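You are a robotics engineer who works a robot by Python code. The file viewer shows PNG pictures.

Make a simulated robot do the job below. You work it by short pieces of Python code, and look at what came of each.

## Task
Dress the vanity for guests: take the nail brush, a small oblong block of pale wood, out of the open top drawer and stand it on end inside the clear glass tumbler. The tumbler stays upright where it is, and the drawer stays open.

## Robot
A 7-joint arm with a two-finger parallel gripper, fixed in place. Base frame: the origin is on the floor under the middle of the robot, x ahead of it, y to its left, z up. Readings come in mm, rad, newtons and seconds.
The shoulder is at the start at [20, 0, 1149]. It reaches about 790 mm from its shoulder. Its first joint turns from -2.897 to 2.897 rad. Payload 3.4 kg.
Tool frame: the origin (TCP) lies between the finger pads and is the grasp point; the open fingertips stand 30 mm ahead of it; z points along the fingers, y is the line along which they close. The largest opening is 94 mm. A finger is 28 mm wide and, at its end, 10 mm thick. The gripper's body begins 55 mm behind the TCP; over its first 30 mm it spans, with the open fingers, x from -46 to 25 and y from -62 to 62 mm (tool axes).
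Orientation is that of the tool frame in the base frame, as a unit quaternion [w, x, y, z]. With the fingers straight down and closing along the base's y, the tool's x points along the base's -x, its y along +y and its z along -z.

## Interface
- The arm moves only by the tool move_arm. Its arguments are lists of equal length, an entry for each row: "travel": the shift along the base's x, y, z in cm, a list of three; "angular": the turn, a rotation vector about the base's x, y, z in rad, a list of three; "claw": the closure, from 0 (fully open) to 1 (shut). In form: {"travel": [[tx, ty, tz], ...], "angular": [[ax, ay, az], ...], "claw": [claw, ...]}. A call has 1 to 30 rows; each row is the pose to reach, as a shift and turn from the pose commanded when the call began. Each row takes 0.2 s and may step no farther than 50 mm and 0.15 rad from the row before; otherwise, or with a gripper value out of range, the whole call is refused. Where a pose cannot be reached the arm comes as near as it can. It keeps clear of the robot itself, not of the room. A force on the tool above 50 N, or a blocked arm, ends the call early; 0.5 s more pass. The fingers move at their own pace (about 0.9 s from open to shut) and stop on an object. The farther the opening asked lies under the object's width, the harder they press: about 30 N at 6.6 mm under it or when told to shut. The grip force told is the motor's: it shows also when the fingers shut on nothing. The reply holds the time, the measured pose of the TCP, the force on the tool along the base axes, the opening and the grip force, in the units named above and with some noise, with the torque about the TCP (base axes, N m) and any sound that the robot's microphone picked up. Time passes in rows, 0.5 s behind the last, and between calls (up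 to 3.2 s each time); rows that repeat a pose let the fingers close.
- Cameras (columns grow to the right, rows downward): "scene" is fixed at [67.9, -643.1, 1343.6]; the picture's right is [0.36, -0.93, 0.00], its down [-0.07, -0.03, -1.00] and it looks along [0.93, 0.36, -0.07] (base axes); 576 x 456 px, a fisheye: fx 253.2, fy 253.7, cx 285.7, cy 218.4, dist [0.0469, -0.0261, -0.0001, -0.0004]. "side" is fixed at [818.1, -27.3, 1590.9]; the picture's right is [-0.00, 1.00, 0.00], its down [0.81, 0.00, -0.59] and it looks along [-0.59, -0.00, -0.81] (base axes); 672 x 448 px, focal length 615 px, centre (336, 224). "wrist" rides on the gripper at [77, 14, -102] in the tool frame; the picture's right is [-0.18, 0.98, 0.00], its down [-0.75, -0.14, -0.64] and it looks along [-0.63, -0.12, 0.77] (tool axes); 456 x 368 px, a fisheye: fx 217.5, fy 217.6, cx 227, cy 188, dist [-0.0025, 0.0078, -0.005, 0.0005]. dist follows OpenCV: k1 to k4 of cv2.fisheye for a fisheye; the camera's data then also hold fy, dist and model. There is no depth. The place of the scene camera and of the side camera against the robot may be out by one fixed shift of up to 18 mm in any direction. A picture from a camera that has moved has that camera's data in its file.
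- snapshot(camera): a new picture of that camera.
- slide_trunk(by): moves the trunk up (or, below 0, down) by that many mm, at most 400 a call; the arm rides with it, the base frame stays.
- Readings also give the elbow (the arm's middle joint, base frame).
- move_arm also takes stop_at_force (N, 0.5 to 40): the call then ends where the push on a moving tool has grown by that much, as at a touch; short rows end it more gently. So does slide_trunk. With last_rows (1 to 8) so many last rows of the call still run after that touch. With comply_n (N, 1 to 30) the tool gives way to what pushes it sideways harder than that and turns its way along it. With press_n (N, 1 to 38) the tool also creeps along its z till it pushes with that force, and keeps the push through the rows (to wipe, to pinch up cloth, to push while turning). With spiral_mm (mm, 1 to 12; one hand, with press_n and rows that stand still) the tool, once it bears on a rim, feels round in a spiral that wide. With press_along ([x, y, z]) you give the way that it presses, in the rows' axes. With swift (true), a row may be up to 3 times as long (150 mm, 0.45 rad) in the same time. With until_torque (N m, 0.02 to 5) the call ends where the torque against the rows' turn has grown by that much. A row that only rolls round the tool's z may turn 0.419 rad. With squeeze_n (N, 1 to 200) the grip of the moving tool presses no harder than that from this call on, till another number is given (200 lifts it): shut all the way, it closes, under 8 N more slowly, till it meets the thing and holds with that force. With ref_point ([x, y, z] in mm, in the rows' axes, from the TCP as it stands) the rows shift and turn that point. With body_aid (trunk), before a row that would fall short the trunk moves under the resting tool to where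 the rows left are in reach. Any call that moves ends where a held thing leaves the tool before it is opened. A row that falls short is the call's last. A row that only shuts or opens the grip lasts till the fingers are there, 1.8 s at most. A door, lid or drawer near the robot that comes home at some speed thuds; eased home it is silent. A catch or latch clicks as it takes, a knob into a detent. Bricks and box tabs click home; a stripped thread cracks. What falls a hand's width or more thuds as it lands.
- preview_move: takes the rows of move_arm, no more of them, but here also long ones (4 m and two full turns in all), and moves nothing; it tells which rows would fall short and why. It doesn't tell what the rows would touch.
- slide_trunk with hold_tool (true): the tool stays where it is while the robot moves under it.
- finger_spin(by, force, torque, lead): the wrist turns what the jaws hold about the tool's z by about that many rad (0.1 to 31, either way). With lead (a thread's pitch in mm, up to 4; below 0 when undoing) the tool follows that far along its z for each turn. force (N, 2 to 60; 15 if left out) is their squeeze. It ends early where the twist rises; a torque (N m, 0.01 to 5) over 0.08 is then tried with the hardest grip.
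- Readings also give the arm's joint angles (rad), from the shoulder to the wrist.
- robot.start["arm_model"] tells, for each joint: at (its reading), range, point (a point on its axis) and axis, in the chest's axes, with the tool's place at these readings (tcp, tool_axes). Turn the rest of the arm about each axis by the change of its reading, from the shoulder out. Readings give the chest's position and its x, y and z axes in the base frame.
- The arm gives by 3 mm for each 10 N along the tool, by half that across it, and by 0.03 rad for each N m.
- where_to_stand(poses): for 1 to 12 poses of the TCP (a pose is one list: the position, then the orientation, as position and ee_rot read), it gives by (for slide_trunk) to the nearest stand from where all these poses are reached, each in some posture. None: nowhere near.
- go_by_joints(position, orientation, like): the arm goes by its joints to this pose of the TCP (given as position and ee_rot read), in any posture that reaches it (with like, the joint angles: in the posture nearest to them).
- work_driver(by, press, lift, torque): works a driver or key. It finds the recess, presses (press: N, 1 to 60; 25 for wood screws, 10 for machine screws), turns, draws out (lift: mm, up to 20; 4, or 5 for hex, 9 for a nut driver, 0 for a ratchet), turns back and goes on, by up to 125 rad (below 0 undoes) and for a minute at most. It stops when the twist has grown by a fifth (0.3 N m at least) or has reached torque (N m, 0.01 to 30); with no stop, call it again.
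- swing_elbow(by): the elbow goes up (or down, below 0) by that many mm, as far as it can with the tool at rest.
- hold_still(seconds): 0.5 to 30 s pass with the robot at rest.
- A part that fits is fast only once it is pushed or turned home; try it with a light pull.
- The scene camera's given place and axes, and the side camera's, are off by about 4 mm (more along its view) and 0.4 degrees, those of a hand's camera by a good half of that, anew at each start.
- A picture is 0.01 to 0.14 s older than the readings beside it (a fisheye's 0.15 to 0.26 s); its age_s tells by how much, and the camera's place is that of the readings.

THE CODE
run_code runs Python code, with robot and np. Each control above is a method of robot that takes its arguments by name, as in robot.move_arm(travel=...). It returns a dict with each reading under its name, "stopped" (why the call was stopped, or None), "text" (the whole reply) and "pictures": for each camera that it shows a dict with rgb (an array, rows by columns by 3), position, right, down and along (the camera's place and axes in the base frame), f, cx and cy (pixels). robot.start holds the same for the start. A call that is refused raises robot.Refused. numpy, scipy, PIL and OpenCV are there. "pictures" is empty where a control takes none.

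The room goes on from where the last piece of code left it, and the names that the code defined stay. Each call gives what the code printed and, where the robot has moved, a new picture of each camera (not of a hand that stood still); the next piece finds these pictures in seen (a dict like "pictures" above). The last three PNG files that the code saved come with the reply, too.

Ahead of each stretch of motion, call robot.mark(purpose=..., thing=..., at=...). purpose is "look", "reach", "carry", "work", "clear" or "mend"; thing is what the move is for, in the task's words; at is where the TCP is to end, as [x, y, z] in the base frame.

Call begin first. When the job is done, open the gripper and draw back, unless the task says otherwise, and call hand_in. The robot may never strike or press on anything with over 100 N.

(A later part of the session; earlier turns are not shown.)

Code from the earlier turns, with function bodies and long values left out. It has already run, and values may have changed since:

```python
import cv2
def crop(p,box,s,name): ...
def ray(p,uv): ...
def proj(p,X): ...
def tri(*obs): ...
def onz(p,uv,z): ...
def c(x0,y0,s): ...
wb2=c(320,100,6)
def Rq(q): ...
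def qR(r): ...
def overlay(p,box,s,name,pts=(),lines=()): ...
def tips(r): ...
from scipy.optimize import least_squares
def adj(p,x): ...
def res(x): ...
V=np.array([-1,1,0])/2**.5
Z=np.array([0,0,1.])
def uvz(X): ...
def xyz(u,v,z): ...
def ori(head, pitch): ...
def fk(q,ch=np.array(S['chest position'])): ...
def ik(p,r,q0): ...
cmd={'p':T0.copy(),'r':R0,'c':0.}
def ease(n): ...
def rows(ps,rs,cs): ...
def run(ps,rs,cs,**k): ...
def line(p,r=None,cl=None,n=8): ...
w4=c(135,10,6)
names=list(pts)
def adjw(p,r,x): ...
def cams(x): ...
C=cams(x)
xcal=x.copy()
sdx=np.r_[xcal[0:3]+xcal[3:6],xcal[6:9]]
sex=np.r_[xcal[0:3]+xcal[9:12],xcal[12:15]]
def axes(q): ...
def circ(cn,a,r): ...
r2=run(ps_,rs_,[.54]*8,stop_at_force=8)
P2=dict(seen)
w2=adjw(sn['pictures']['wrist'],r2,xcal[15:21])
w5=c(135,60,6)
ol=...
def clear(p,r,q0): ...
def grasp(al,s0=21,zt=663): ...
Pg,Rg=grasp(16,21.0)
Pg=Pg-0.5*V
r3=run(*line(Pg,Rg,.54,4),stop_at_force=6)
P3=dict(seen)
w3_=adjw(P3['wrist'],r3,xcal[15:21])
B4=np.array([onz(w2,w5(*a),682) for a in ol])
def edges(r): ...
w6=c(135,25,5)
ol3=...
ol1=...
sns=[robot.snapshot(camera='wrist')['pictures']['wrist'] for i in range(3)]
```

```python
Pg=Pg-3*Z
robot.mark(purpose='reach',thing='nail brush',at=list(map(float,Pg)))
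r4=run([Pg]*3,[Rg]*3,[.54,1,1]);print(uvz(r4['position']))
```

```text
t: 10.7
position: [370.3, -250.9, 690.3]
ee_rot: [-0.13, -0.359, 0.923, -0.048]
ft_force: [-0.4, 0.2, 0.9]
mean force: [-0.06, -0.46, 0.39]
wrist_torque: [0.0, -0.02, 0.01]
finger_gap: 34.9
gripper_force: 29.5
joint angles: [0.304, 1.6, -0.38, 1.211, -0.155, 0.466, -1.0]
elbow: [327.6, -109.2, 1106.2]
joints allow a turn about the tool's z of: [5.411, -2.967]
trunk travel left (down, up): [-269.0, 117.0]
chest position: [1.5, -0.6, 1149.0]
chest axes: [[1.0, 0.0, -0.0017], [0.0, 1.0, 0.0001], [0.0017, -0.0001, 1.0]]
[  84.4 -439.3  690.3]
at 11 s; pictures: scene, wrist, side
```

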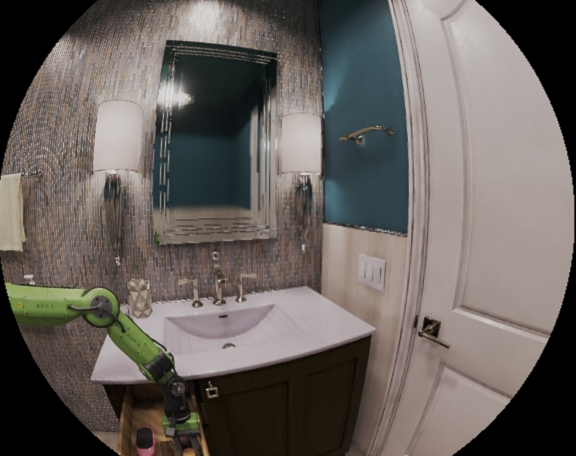

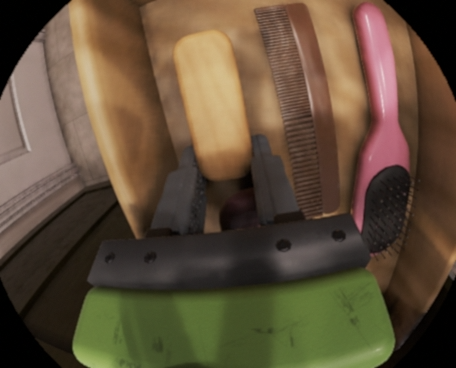

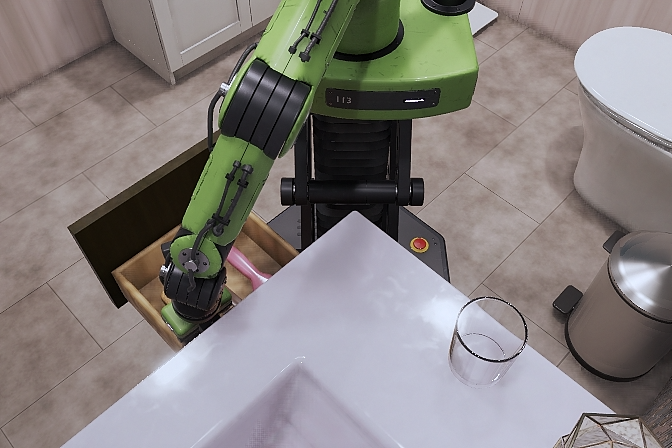

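```python
P4=dict(seen)
from scipy.interpolate import PchipInterpolator
G=np.array([516.,144.2,0]);H=40;hd=np.array([np.cos(np.radians(H)),np.sin(np.radians(H)),0])
Pover=G-20*hd+1072*Z
g=uvz(Pg);e=uvz(Pover)
K=np.array([[*g,-16,42.6],[79,-436,790,-16,42.6],[100,-423,930,-5,42.6],[225,-370,1050,32,42],[*e,74,H]])
sp=PchipInterpolator([0,.17,.40,.66,1],K)
n=26;t=np.arange(1,n+1)/n
tt=np.linspace(0,1,1001);vv=np.minimum(1,np.minimum(tt,1-tt)/.22);ss=np.cumsum(vv);ss/=ss[-1]
W_=sp(np.interp(t,tt,ss))
cp=[xyz(*w[:3]) for w in W_];cr=[ori(w[4],w[3]) for w in W_]
Rg4=Rq(r4['ee_rot']);T4=np.array(r4['position'])
brushT=Rg4.inv().apply([xyz(u,v,z)-T4 for u in(-6,89) for v in(-457,-421) for z in(648,678)])
q=np.array(r4['joint angles']);pp=Pg;rr=Rg
for p,r in zip(cp,cr):
    q,er=ik(p,r,q);b=uvz(p+r.apply(brushT));print(uvz(p),round(np.linalg.norm(p-pp)),round((r*rr.inv()).magnitude(),2),q.round(2),'b',b[:,0].max(),b[:,2].min(),'cam',uvz(p+r.apply([103,14,-113])));pp=p;rr=r
print(robot.preview_move(**rows(cp+[Pover-50*Z,Pover-105*Z],cr+[cr[-1]]*2,[1]*28))['text'])
```

```text
[  85.  -439.6  691.4] 3 0.0 [ 0.3   1.6  -0.38  1.2  -0.15  0.47 -1.  ] b 89.6 649.0 cam [  17.8 -422.7  828.4]
[  83.9 -439.5  699.1] 8 0.0 [ 0.3   1.58 -0.38  1.23 -0.16  0.47 -1.  ] b 88.5 656.7 cam [  16.7 -422.6  836.1]
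[  82.4 -439.2  711.9] 13 0.0 [ 0.29  1.54 -0.39  1.28 -0.16  0.46 -1.01] b 87.0 669.5 cam [  15.2 -422.4  848.9]
[  80.8 -438.6  729.9] 18 0.0 [ 0.28  1.49 -0.4   1.34 -0.17  0.45 -1.03] b 85.4 687.5 cam [  13.6 -421.8  866.9]
[  79.6 -437.7  753. ] 23 0.0 [ 0.27  1.42 -0.42  1.42 -0.18  0.45 -1.04] b 84.2 710.7 cam [  12.4 -420.9  890.1]
[  79.  -436.4  781.3] 28 0.0 [ 0.26  1.34 -0.43  1.49 -0.19  0.46 -1.06] b 83.6 738.9 cam [  11.8 -419.6  918.3]
[  79.6 -434.8  811.4] 30 0.01 [ 0.25  1.25 -0.45  1.56 -0.2   0.47 -1.08] b 84.4 768.5 cam [  11.5 -418.   947.9]
[  82.4 -432.7  842.5] 31 0.03 [ 0.24  1.16 -0.46  1.62 -0.22  0.49 -1.11] b 88.4 797.2 cam [  10.6 -415.7  977.2]
[  87.1 -430.1  873.7] 32 0.04 [ 0.25  1.06 -0.47  1.68 -0.25  0.5  -1.13] b 94.9 824.4 cam [   9.3 -412.8 1005. ]
[  93.2 -426.8  903.6] 31 0.06 [ 0.26  0.97 -0.47  1.73 -0.28  0.52 -1.15] b 103.3 849.6 cam [   8.3 -409.2 1030.3]
[ 100.3 -422.8  931.1] 29 0.06 [ 0.27  0.89 -0.47  1.76 -0.32  0.55 -1.16] b 112.9 872.0 cam [   7.9 -404.9 1052.4]
[ 113.2 -416.7  958.6] 31 0.09 [ 0.3   0.8  -0.45  1.8  -0.38  0.56 -1.16] b 129.2 892.9 cam [  10.9 -398.4 1071.6]
[ 134.3 -407.9  987.1] 37 0.12 [ 0.33  0.71 -0.42  1.84 -0.46  0.56 -1.13] b 154.9 912.8 cam [  19.3 -388.8 1087. ]
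[ 160.7 -397.1 1013.5] 39 0.14 [ 0.37  0.64 -0.37  1.88 -0.56  0.54 -1.09] b 186.4 930.6 cam [  33.1 -377.2 1096.5]
[ 189.7 -385.2 1034.9] 38 0.14 [ 0.41  0.59 -0.32  1.93 -0.66  0.48 -1.05] b 220.1 944.8 cam [  51.7 -364.4 1098.9]
[ 218.6 -372.8 1048.4] 34 0.13 [ 0.43  0.56 -0.28  1.98 -0.74  0.4  -1.02] b 252.8 953.1 cam [  73.5 -351.3 1093.6]
[ 246.3 -360.3 1054.3] 31 0.11 [ 0.44  0.56 -0.24  2.03 -0.8   0.29 -1.02] b 283.3 956.0 cam [  97.  -338.1 1082.5]
[ 275.3 -346.7 1059.3] 32 0.11 [ 0.43  0.57 -0.2   2.09 -0.85  0.16 -1.03] b 314.7 959.3 cam [ 123.9 -323.8 1070.6]
[ 305.9 -332.1 1063.5] 34 0.11 [ 0.42  0.6  -0.16  2.14 -0.9   0.03 -1.05] b 347.1 963.0 cam [ 154.2 -308.5 1058.2]
[ 337.9 -316.4 1067. ] 36 0.11 [ 0.39  0.63 -0.11  2.18 -0.94 -0.12 -1.07] b 380.4 967.2 cam [ 187.8 -292.1 1045.4]
[ 369.7 -300.5 1069.5] 36 0.1 [ 0.36  0.68 -0.06  2.21 -0.99 -0.26 -1.11] b 413.1 971.4 cam [ 222.6 -275.7 1032.9]
[ 396.8 -286.8 1071. ] 30 0.08 [ 0.32  0.73 -0.01  2.21 -1.02 -0.39 -1.14] b 440.6 974.8 cam [ 253.3 -261.5 1022.6]
[ 418.5 -275.8 1071.7] 24 0.06 [ 0.29  0.78  0.03  2.21 -1.04 -0.48 -1.17] b 462.4 977.5 cam [ 278.3 -250.2 1014.5]
[ 434.2 -267.7 1071.9] 18 0.04 [ 0.26  0.81  0.06  2.19 -1.06 -0.55 -1.2 ] b 478.1 979.4 cam [ 296.7 -242.  1008.7]
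[ 443.8 -262.8 1072. ] 11 0.03 [ 0.25  0.84  0.08  2.18 -1.07 -0.59 -1.21] b 487.6 980.5 cam [ 307.9 -237.  1005.3]
[ 446.9 -261.2 1072. ] 4 0.01 [ 0.24  0.84  0.08  2.18 -1.07 -0.6  -1.21] b 490.7 980.8 cam [ 311.6 -235.3 1004.1]
every row is in reach
at 11 s; pictures: scene, wrist, side
```

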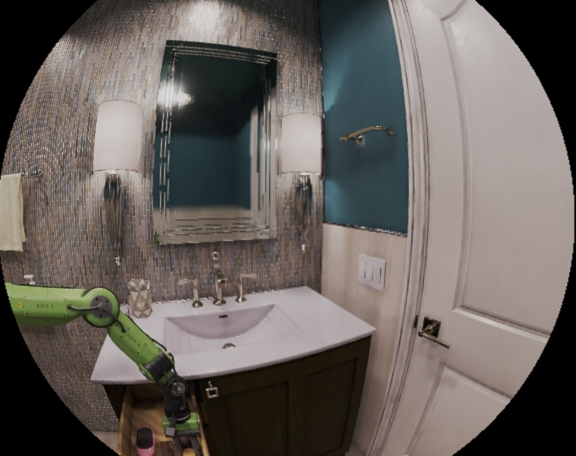

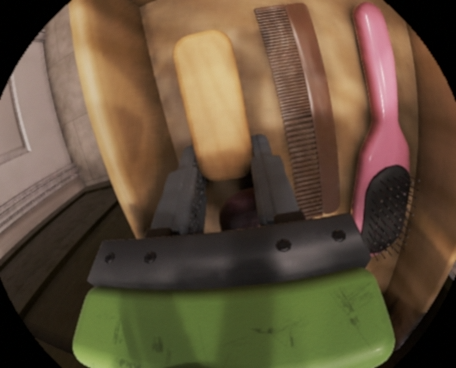

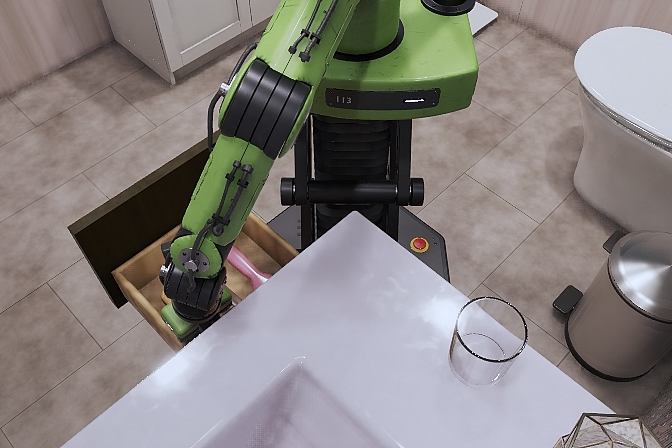

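```python
robot.mark(purpose='carry',thing='nail brush',at=list(map(float,Pover-103*Z)))
r5=run(cp,cr,[1]*n)
```

```text
t: 16.8
position: [501.6, 130.2, 1073.3]
ee_rot: [0.566, -0.274, 0.75, 0.205]
ft_force: [0.2, 0.3, -0.6]
wrist_torque: [0.0, 0.01, 0.0]
finger_gap: 34.9
gripper_force: 29.9
joint angles: [0.244, 0.838, 0.086, 2.192, -1.079, -0.606, -1.225]
elbow: [273.5, -61.3, 1341.0]
joints allow a turn about the tool's z of: [4.189, -1.745]
trunk travel left (down, up): [-269.0, 117.0]
chest position: [1.9, 0.7, 1150.1]
chest axes: [[1.0, 0.0, -0.0017], [0.0, 1.0, -0.0006], [0.0017, 0.0006, 1.0]]
at 17 s; pictures: scene, wrist, side
```

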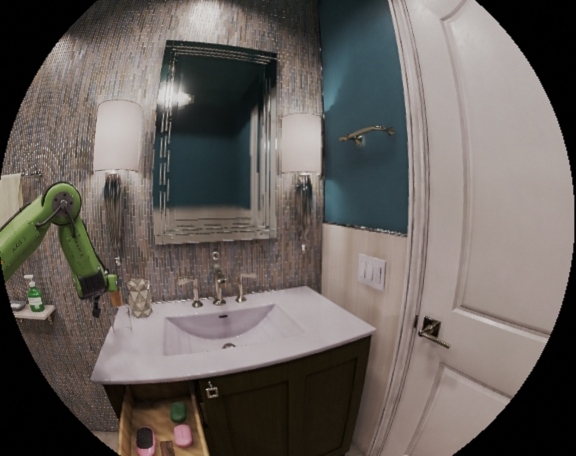

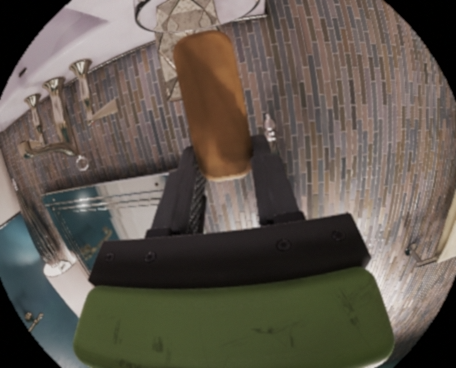

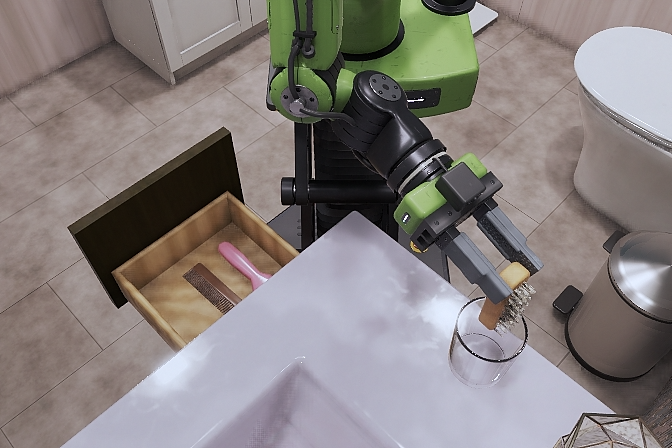

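```python
P5=dict(seen);w5_=adjw(P5['wrist'],r5,xcal[15:21]);s5=adj(P5['side'],sdx);e5=adj(P5['scene'],sex)
Bo=np.array([onz(w3_,w6(*a),678) for a in ol3]);Bo=np.vstack([Bo,Bo[:1]])
def brushL(r,ts=(0,15,30)):
    return [np.array(r['position'])+Rq(r['ee_rot']).apply(Rg4.inv().apply(Bo-t*Z-T4)) for t in ts]
GL=lambda:[circ(G+958*Z,Z,40),circ(G+877*Z,Z,33.5)]
overlay(s5,(430,235,570,395),7,'a.png')
overlay(s5,(430,235,570,395),7,'b.png',lines=brushL(r5)+GL()+tips(r5))
overlay(w5_,(110,0,310,200),5,'c.png',lines=brushL(r5,(0,))+GL()+tips(r5))
```

```text
at 17 s; pictures: a.png, b.png, c.png
```

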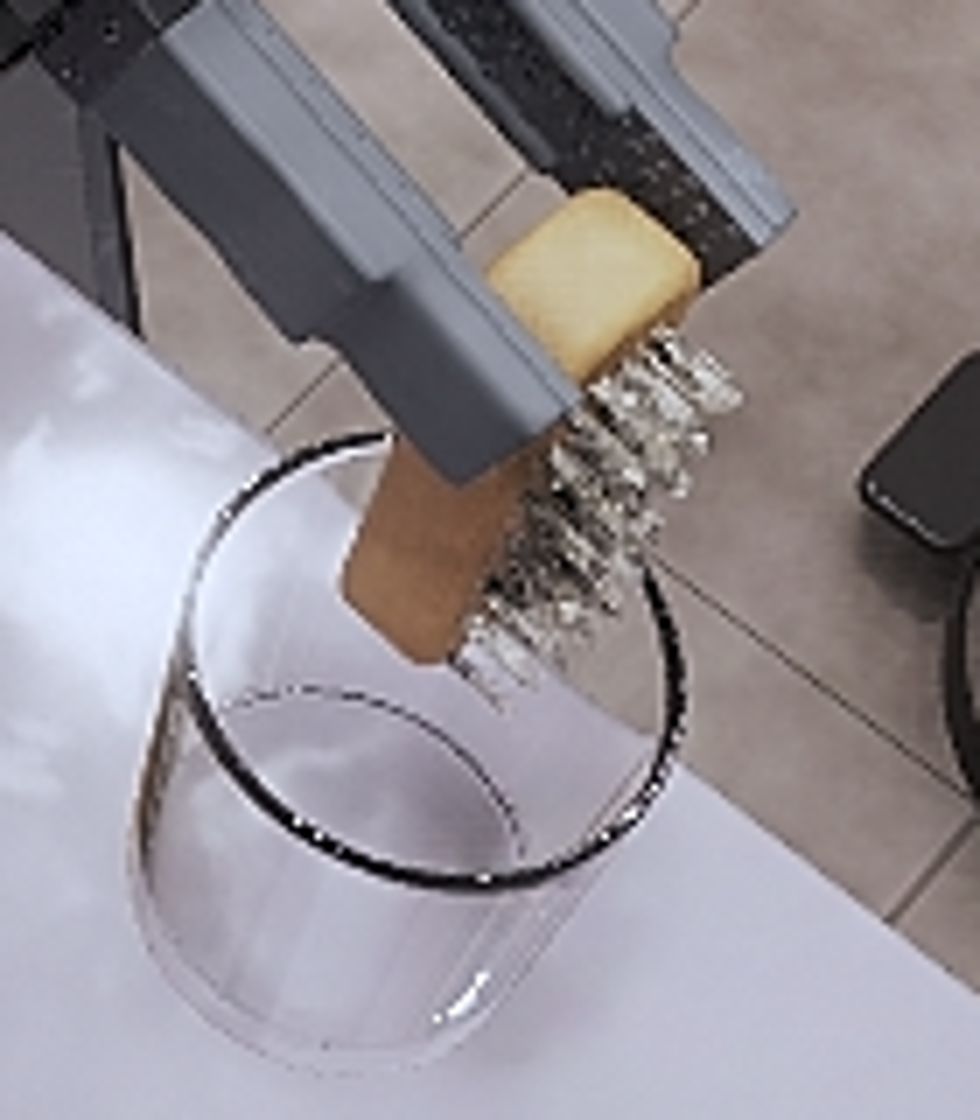

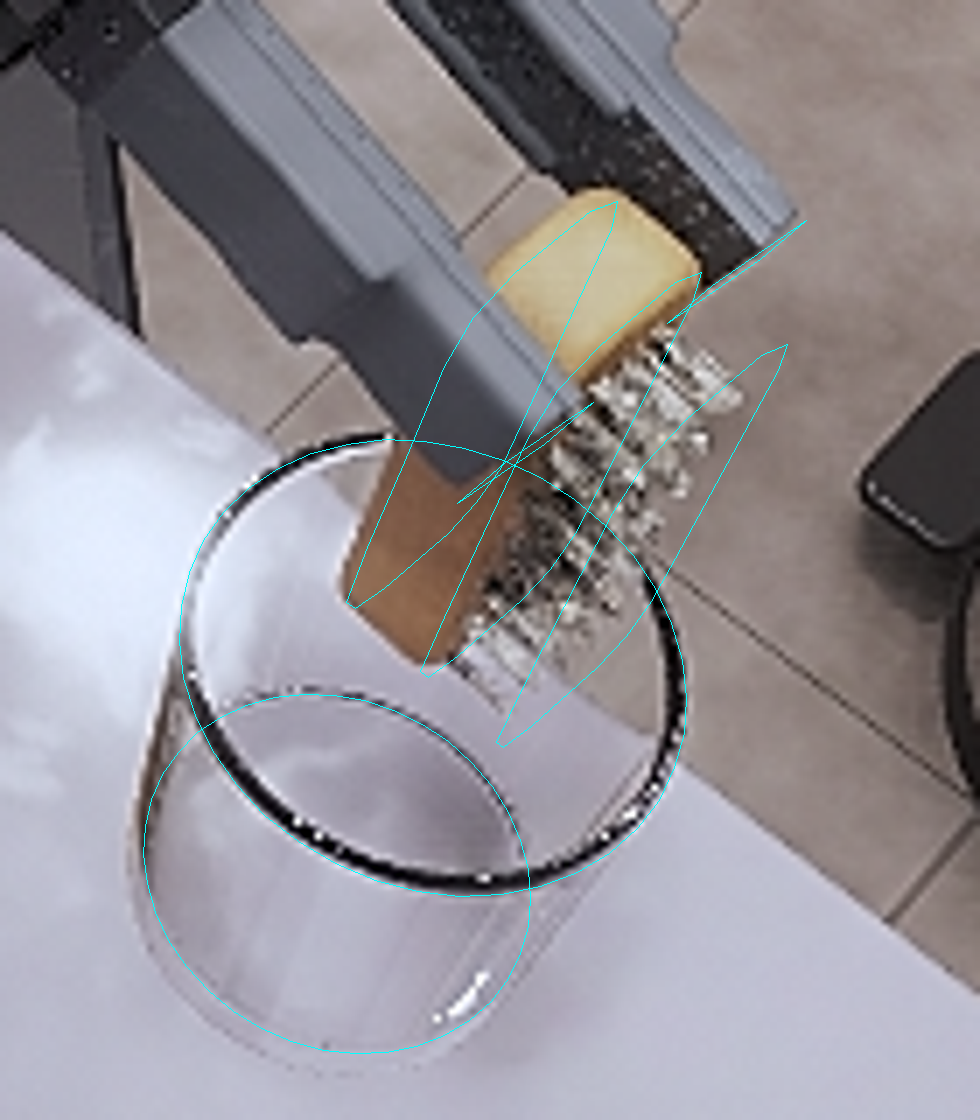

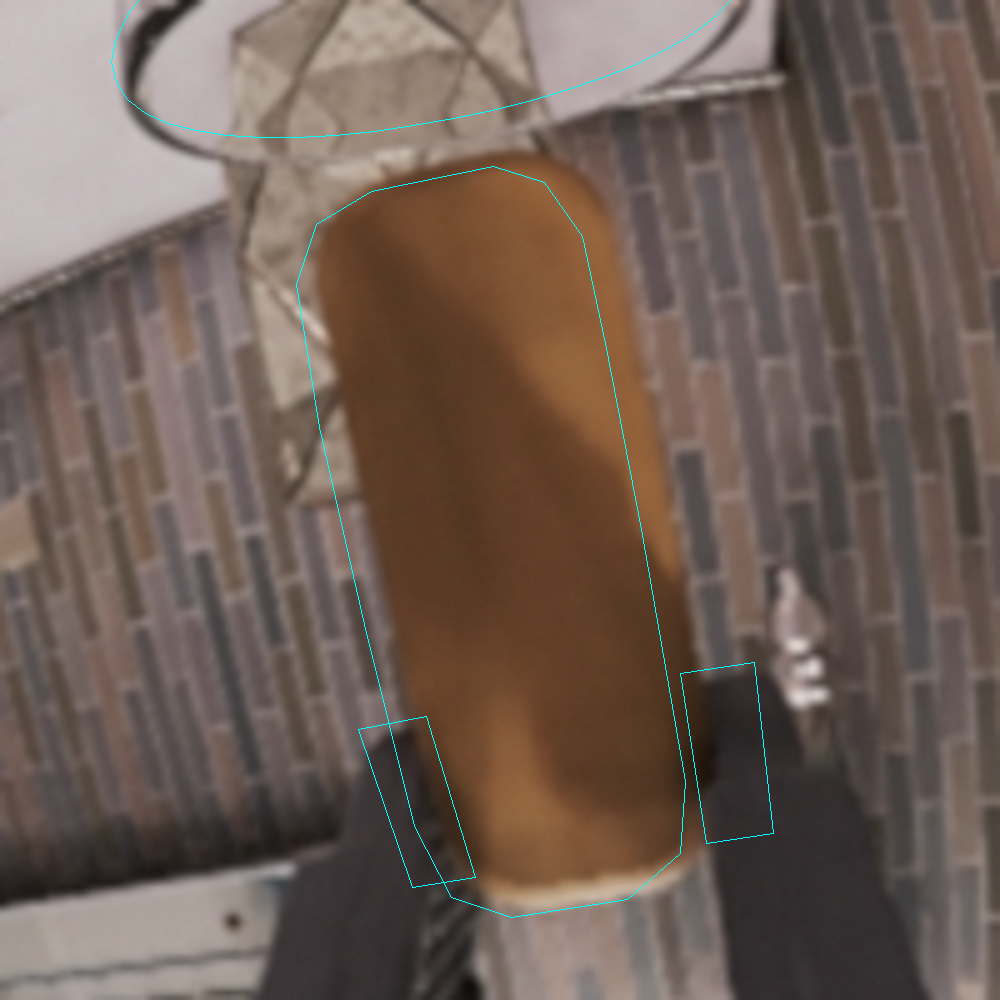

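```python
w7=c(110,0,5);s7=c(430,235,7)
rw=[w7(*a) for a in[(178,5),(142,45),(129,85),(145,122),(185,146),(222,156),(300,160),(395,154),(545,125),(690,65),(725,30),(742,2)]]
rs_=[s7(*a) for a in[(380,438),(300,457),(232,507),(197,570),(192,680),(240,772),(320,838),(400,872),(485,882),(580,858),(650,795),(678,700),(660,595)]]
r0_=[wb2(*a) for a in[(487,286),(420,315),(370,365),(335,450),(350,500),(400,518),(500,460),(545,370),(535,315)]]
def fr(x):
    out=[]
    for cam,ps,sg in((adj(w5_,np.r_[x[4:7],0,0,0]),rw,.7),(adj(s5,np.r_[x[7:10],0,0,0]),rs_,.5),(adj(C['wr'],np.r_[x[10:13],0,0,0]),r0_,.7)):
        a=np.linspace(0,2*np.pi,3000);cc=proj(cam,x[:3]+x[3]*np.c_[np.cos(a),np.sin(a),0*a]).astype('f')
        out+=[cv2.pointPolygonTest(cc,(float(u),float(v)),True)/sg for u,v in ps]
    return np.r_[out,x[4:7]/1.2,x[7:10]/1.5,x[10:13]/1.5]
from scipy.optimize import approx_fprime
o=least_squares(fr,np.r_[516,144,959,39,np.zeros(9)],jac=lambda x:approx_fprime(x,fr,.05));print(o.x,o.cost);rimfit=o.x[:4]
# brush in tool frame
R5=Rq(r5['ee_rot']);T5=np.array(r5['position']);lat=np.cross(Z,hd)
def loc(X):X=np.asarray(X)-np.r_[rimfit[:2],0];return np.stack([X@hd,X@lat,X@Z],-1).round(1)
print('tcp',loc(T5),'cmd',loc(cmd['p']),'rot err',(R5*cmd['r'].inv()).as_rotvec(degrees=True))
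def onplane(p,uv,p0,nn):
    o_,d=ray(p,uv);return o_+d*((p0-o_)@nn)/(d@nn)
ob=[(316,262),(335,213),(390,178),(520,150),(575,168),(608,215),(650,400),(690,620),(715,770),(700,850),(650,893),(525,908),(475,885),(440,820),(400,650),(350,440)]
for d in(10,12):print(d,np.hstack(cv2.minAreaRect(loc([onplane(w5_,w7(*a),T5+d*hd,hd) for a in ob])[:,1:].astype('f'))))
print('side face',loc([onplane(s5,s7(*a),T5-18*lat,lat) for a in[(395,432),(343,575),(343,597),(415,663),(445,660),(520,500),(505,712),(540,685)]]))
print('finger outer (tool)',R5.inv().apply([onplane(s5,s7(*a),T5-y*lat,lat)-T5 for a,y in[((458,487),26),((545,428),26),((335,348),28),((388,277),28),((290,338),32)]]).round(1))
print('finger inner (tool)',R5.inv().apply([onplane(s5,s7(*a),T5+17.5*lat,lat)-T5 for a in[(760,248),(635,105),(620,115),(550,165),(535,168)]]).round(1))
print('top',loc([onplane(s5,s7(*a),T5+12*lat,lat) for a in[(605,186),(700,262),(743,400)]]))
for z in(874,877,880):print(z,cv2.fitEllipse(loc([onz(s5,s7(*a),z) for a in[(225,708),(300,688),(380,702),(460,752),(520,850),(440,1022),(330,1046),(230,1010),(165,930),(150,850)]])[:,:2].astype('f')))
overlay(e5,(80,260,160,350),11,'a.png',lines=[circ(rimfit[:3],Z,40)])
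```

```text
[516.006 143.911 962.043  38.823   0.165  -0.526  -0.49   -0.387   0.335   0.408   0.136   0.502   0.379] 5.095837357383737
tcp [ -19.8   -1.2 1073.3] cmd [ -19.8    0.2 1072. ] rot err [-0.101 -0.118  0.023]
10 [   0.543 1029.453   93.689   35.265   89.241]
12 [   0.292 1029.503   95.189   35.766   89.251]
side face [[ -11.4  -19.2 1038.3]
 [ -10.5  -19.2  995.4]
 [  -9.2  -19.2  990.2]
 [   5.3  -19.2  990.3]
 [   9.3  -19.2  997.5]
 [   9.5  -19.2 1047.4]
 [  20.8  -19.2  998.2]
 [  23.7  -19.2 1011.5]]
finger outer (tool) [[ 13.6 -26.   28.4]
 [-14.6 -26.   28.4]
 [ 10.9 -28.    3.2]
 [-12.7 -28.    0.2]
 [ 11.6 -32.   -1.7]]
finger inner (tool) [[-15.7  17.5  28.7]
 [-16.1  17.5   3.3]
 [-11.8  17.5   3.1]
 [  9.7  17.5   2.5]
 [ 13.2  17.5   1.5]]
top [[  -9.3   10.8 1076.2]
 [   7.3   10.8 1076.8]
 [  21.3   10.8 1057.5]]
874 ((-1.5946547985076904, 1.9654191732406616), (64.83309936523438, 67.85030364990234), 25.11618995666504)
877 ((-1.0606539249420166, 0.536314845085144), (64.5640869140625, 67.51736450195312), 25.60549545288086)
880 ((-0.4905693531036377, -0.8719391822814941), (64.21708679199219, 67.22100067138672), 24.406522750854492)
at 17 s; pictures: a.png
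```

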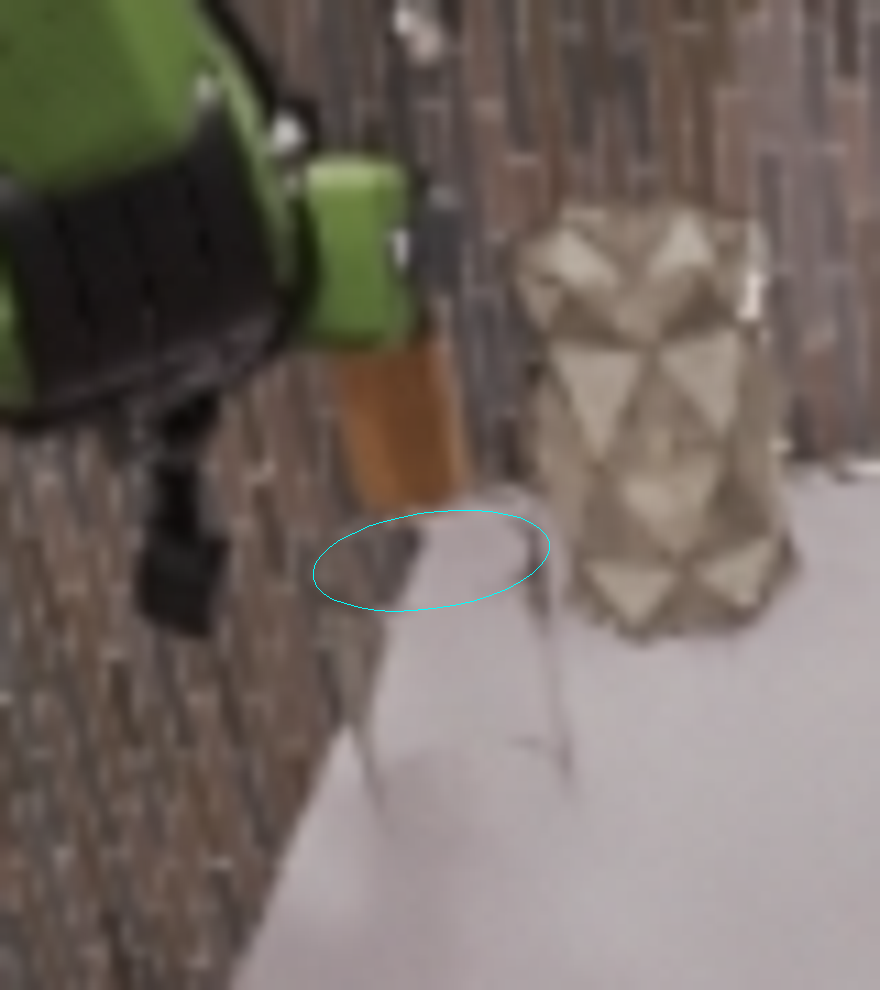

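```python
G=np.r_[rimfit[:2],0]
Rp=ori(H,69.5);Pin=G-9.5*hd+0.2*lat+981*Z
robot.mark(purpose='carry',thing='nail brush',at=list(map(float,Pin-8*Z)))
r6=run(*line(Pin,Rp,1,10),stop_at_force=2.5);print(loc(r6['position']))
```

```text
t: 21.0
position: [507.2, 135.7, 982.7]
ee_rot: [0.537, -0.281, 0.771, 0.196]
ft_force: [-0.4, 0.1, -0.2]
wrist_torque: [-0.01, 0.02, -0.02]
finger_gap: 34.9
gripper_force: 29.8
joint angles: [0.213, 1.08, 0.086, 2.075, -1.054, -0.654, -1.302]
elbow: [315.8, -60.9, 1267.9]
joints allow a turn about the tool's z of: [4.363, -1.745]
trunk travel left (down, up): [-269.0, 117.0]
chest position: [2.1, 0.7, 1150.1]
chest axes: [[1.0, 0.0, -0.0019], [0.0, 1.0, -0.0006], [0.0019, 0.0006, 1.0]]
[-12.   -0.6 982.7]
at 21 s; pictures: scene, wrist, side
```

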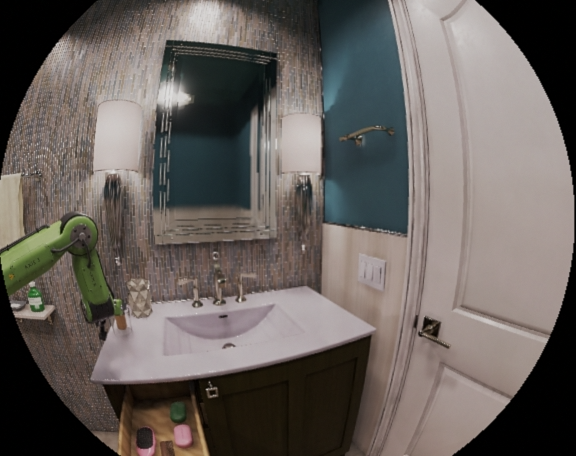

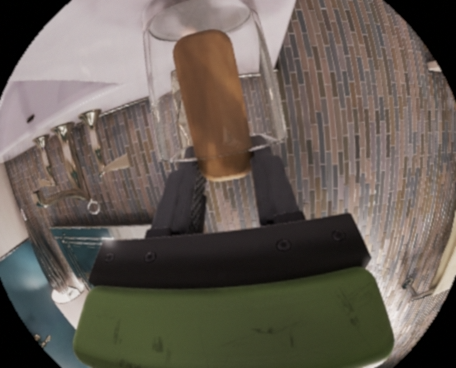

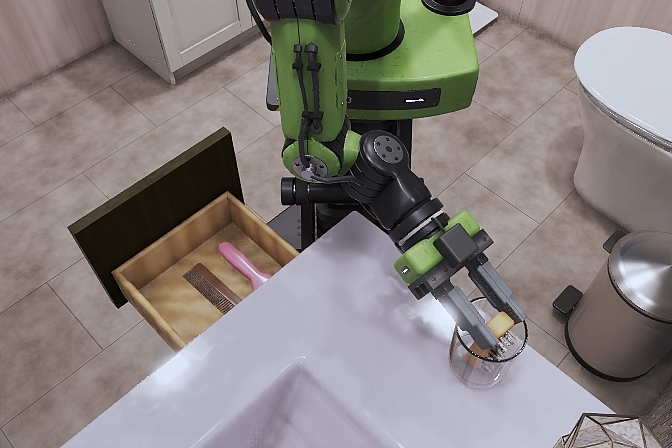

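```python
P6=dict(seen);w6_=adjw(P6['wrist'],r6,xcal[15:21]);s6=adj(P6['side'],sdx)
GL=lambda:[circ(rimfit[:3],Z,38.8),circ(G+879*Z,Z,33)]
overlay(w6_,(120,0,310,200),5,'a.png')
overlay(w6_,(120,0,310,200),5,'b.png',lines=GL()+[circ(G+870*Z,Z,35)])
overlay(s6,(430,265,550,395),8,'c.png',lines=GL())
```

```text
at 21 s; pictures: a.png, b.png, c.png
```

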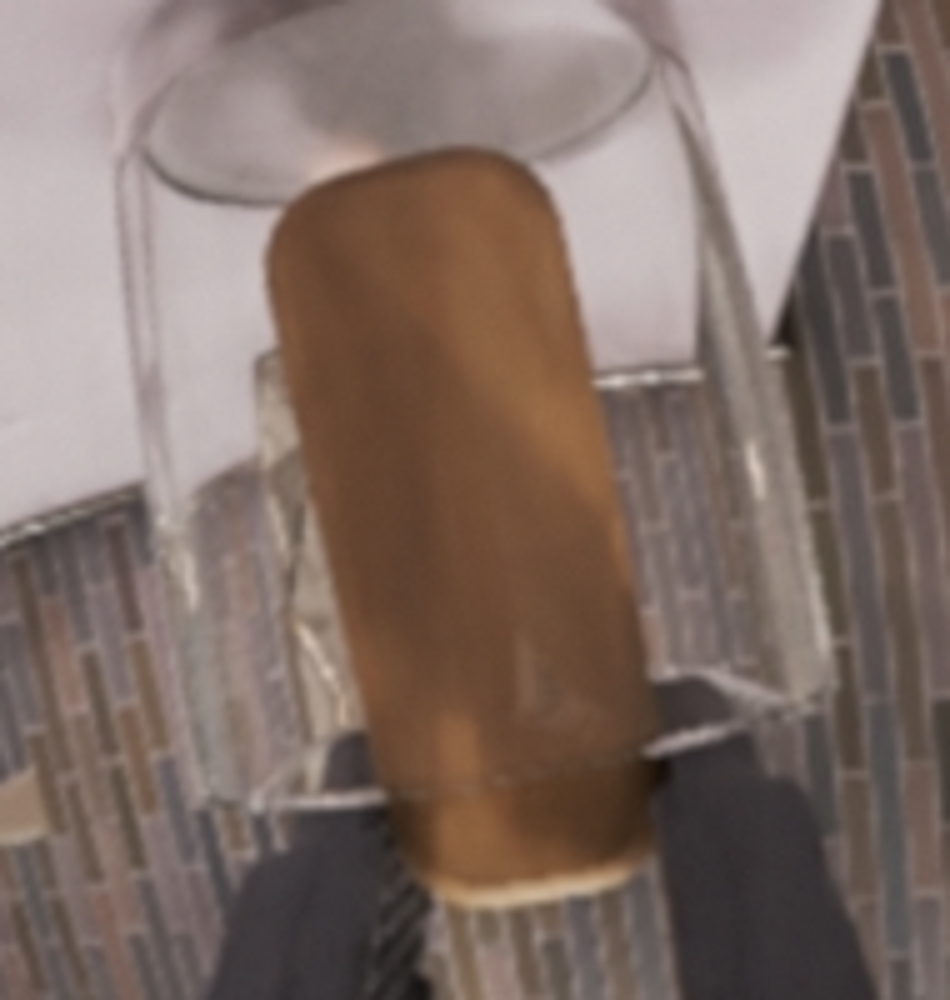

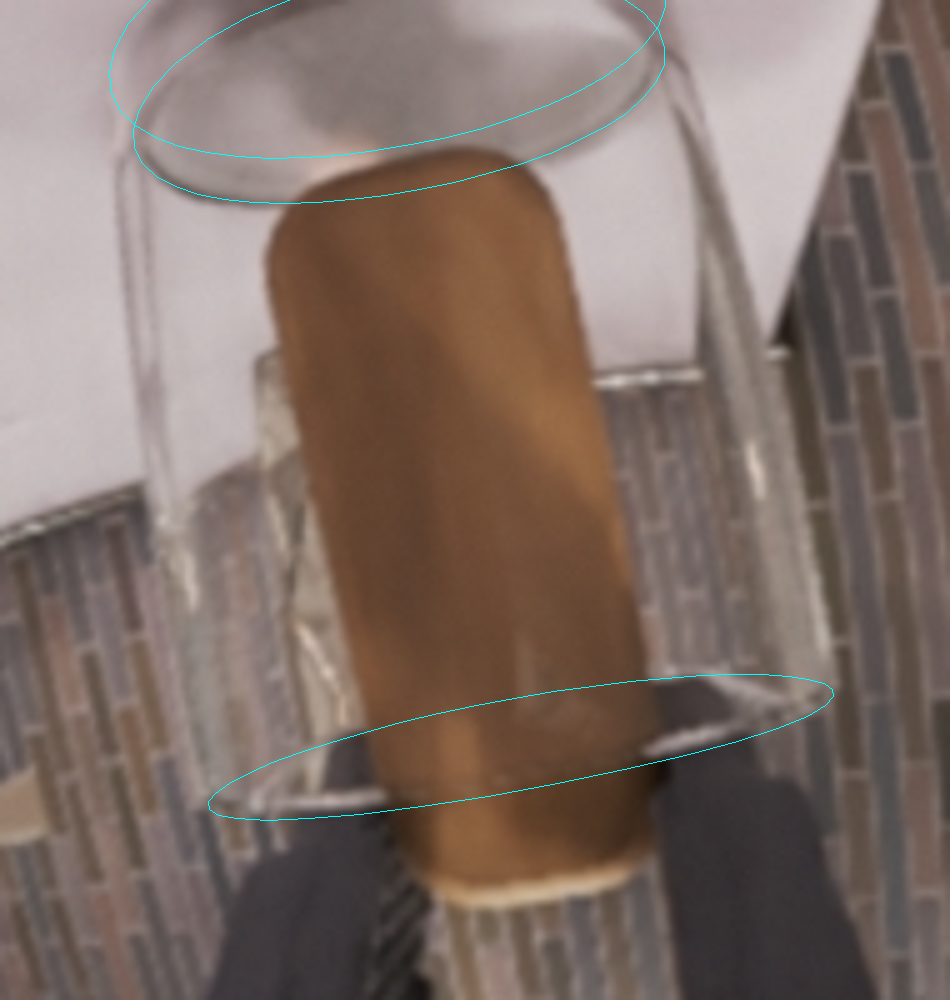

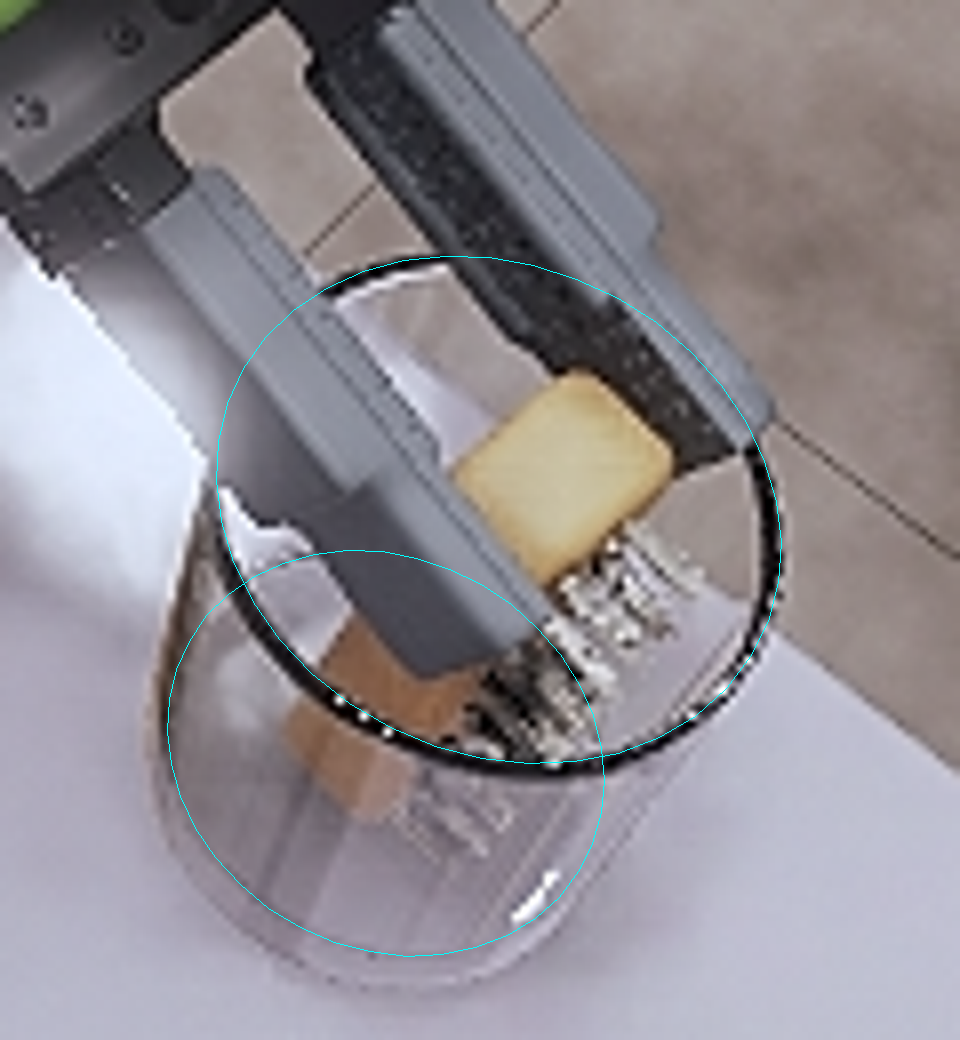

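```python
dz=np.r_[2.5,5,6.7,np.arange(7.4,12.1,.55)]
pl=[Pin+hd*min(2.5,d*.5)-d*Z for d in dz]
robot.mark(purpose='carry',thing='nail brush',at=list(map(float,pl[-3])))
r7=run(pl,[Rp]*len(pl),[1]*len(pl),stop_at_force=1.2);print(r7['stopped'],loc(r7['position']))
```

```text
t: 22.3
position: [510.1, 138.3, 976.8]
ee_rot: [0.537, -0.28, 0.771, 0.196]
ft_force: [-0.4, -0.3, 1.6]
wrist_torque: [-0.02, 0.01, -0.01]
finger_gap: 34.9
gripper_force: 30.5
joint angles: [0.208, 1.103, 0.089, 2.054, -1.051, -0.661, -1.3]
elbow: [318.6, -62.3, 1263.7]
joints allow a turn about the tool's z of: [4.363, -1.745]
trunk travel left (down, up): [-270.0, 116.0]
chest position: [1.9, 0.6, 1150.2]
chest axes: [[1.0, 0.0, -0.0016], [0.0, 1.0, -0.0006], [0.0016, 0.0006, 1.0]]
stopped in row 4: the force on the tool changed by as much as was asked; the commanded pose now lies on the row's line, as far along as the tool got
stopped in row 4: the force on the tool changed by as much as was asked; the commanded pose now lies on the row's line, as far along as the tool got [ -8.1  -0.5 976.8]
at 22 s; pictures: scene, wrist, side
```

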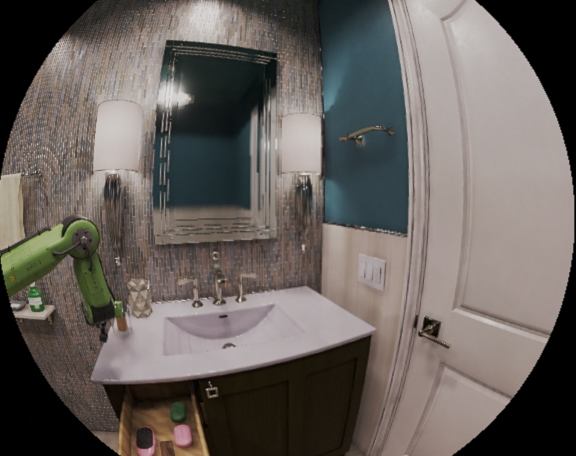

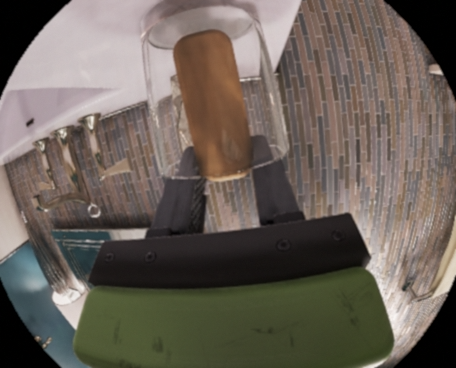

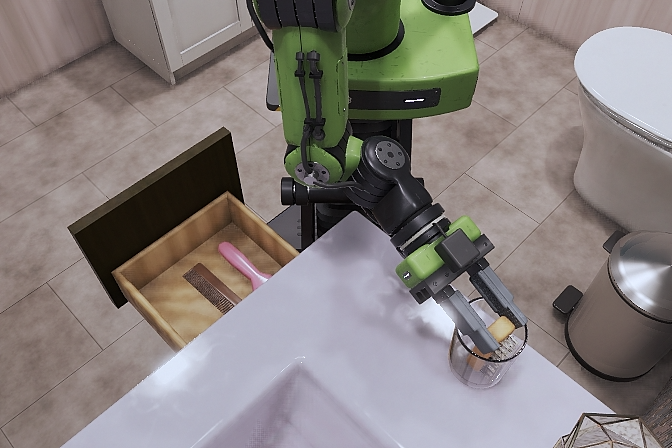

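```python
P7=dict(seen);w7_=adjw(P7['wrist'],r7,xcal[15:21]);s7_=adj(P7['side'],sdx)
overlay(w7_,(120,0,310,200),5,'a.png')
overlay(w7_,(120,0,310,200),5,'b.png',lines=GL()+[circ(G+870*Z,Z,35)])
overlay(s7_,(430,265,550,395),8,'c.png',lines=GL())
```

```text
at 22 s; pictures: a.png, b.png, c.png
```

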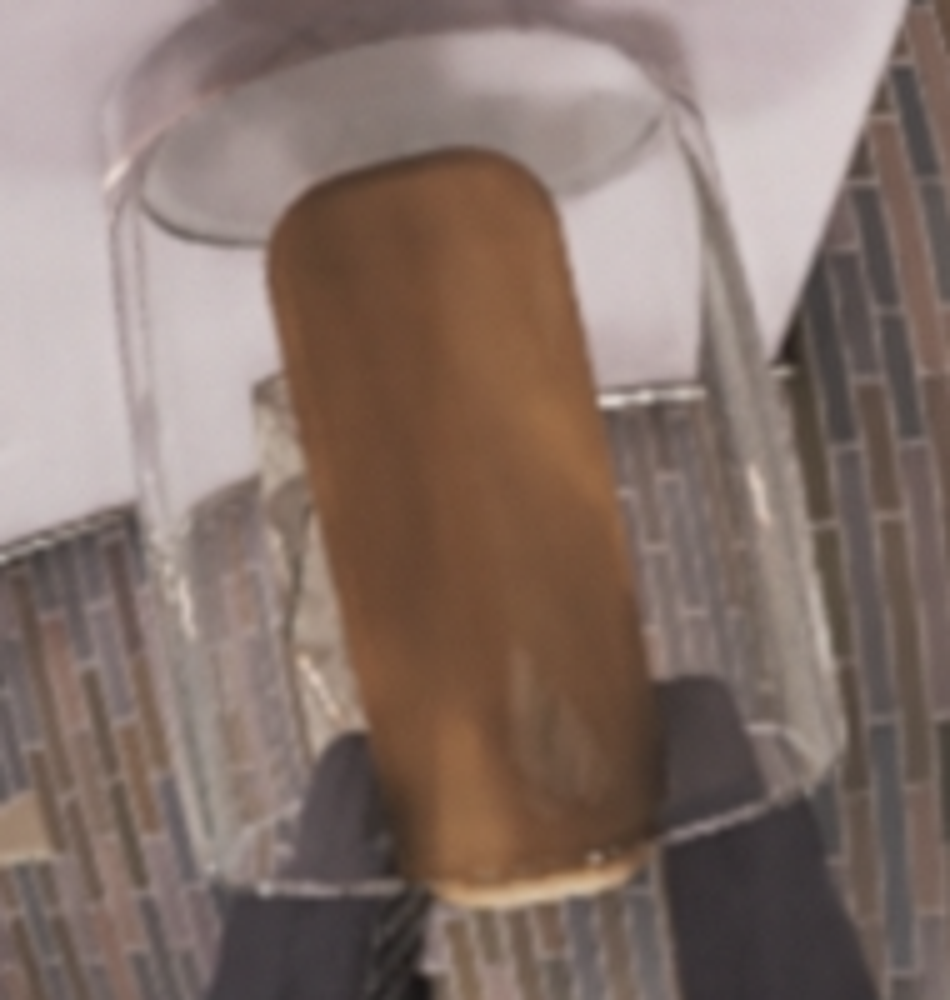

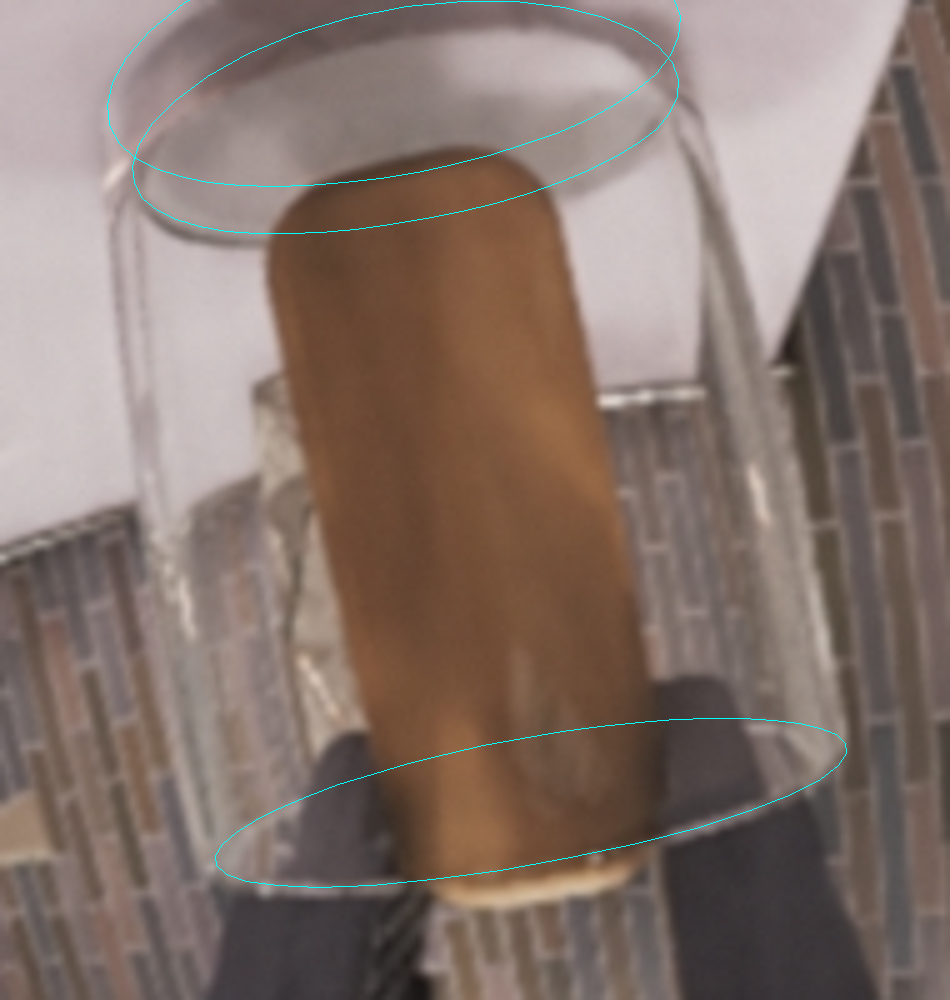

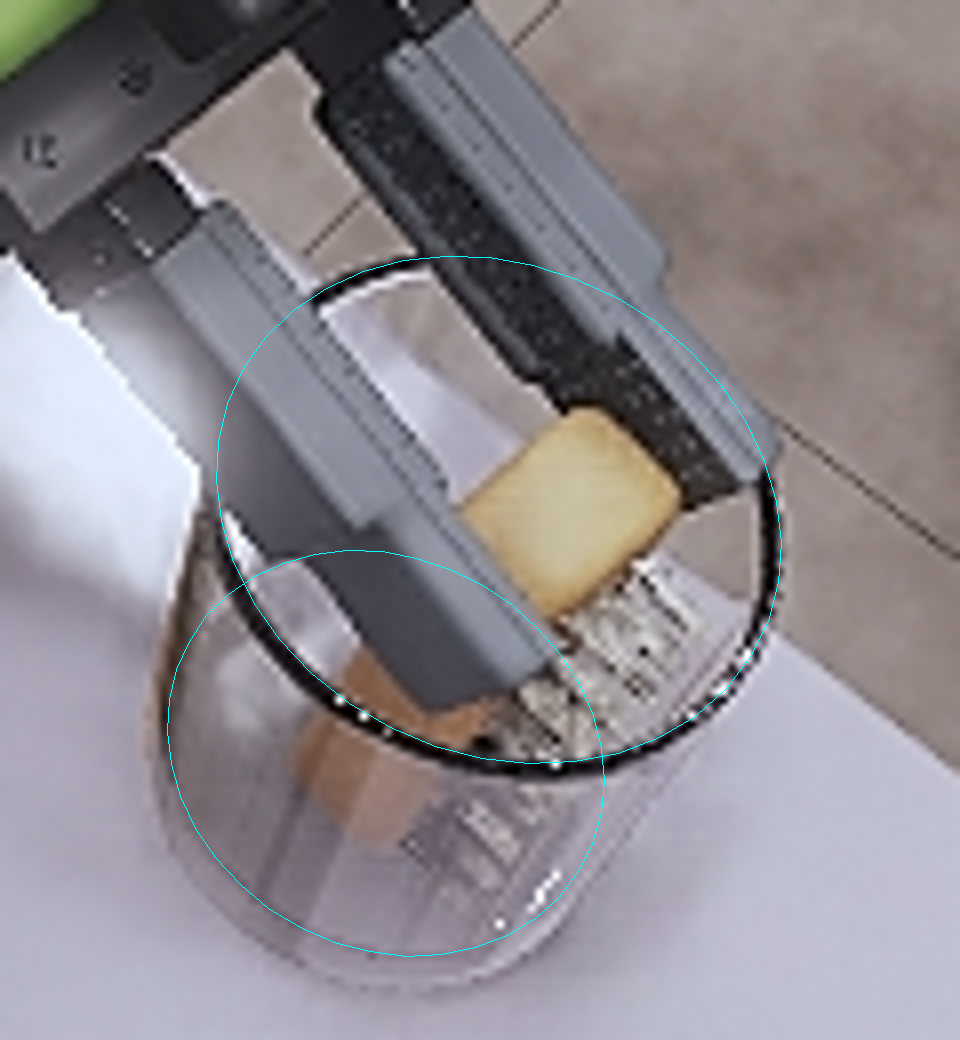

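```python
p=cmd['p']+1.2*Z
robot.mark(purpose='clear',thing='nail brush',at=list(map(float,p)))
r8=run([p]*3,[cmd['r']]*3,[.575]*3);print(loc(r8['position']))
P8={k:robot.snapshot(camera=k)['pictures'][k] for k in('wrist','side')}
overlay(adjw(P8['wrist'],r8,xcal[15:21]),(120,0,310,200),5,'a.png')
overlay(adj(P8['side'],sdx),(430,265,550,395),8,'c.png',lines=GL())
```

```text
t: 23.2
position: [509.4, 138.7, 976.3]
ee_rot: [0.537, -0.28, 0.771, 0.196]
ft_force: [-0.2, -0.5, -0.8]
mean force: [-0.01, -0.11, -0.43]
wrist_torque: [0.02, 0.0, -0.01]
finger_gap: 40.0
gripper_force: 0.0
joint angles: [0.206, 1.1, 0.089, 2.056, -1.047, -0.661, -1.295]
elbow: [317.2, -57.0, 1267.3]
joints allow a turn about the tool's z of: [4.363, -1.745]
trunk travel left (down, up): [-270.0, 116.0]
chest position: [2.0, 0.7, 1150.1]
chest axes: [[1.0, 0.0, -0.0018], [0.0, 1.0, -0.0006], [0.0018, 0.0006, 1.0]]
[ -8.4   0.3 976.3]
at 23 s; pictures: scene, wrist, side, a.png, c.png
```

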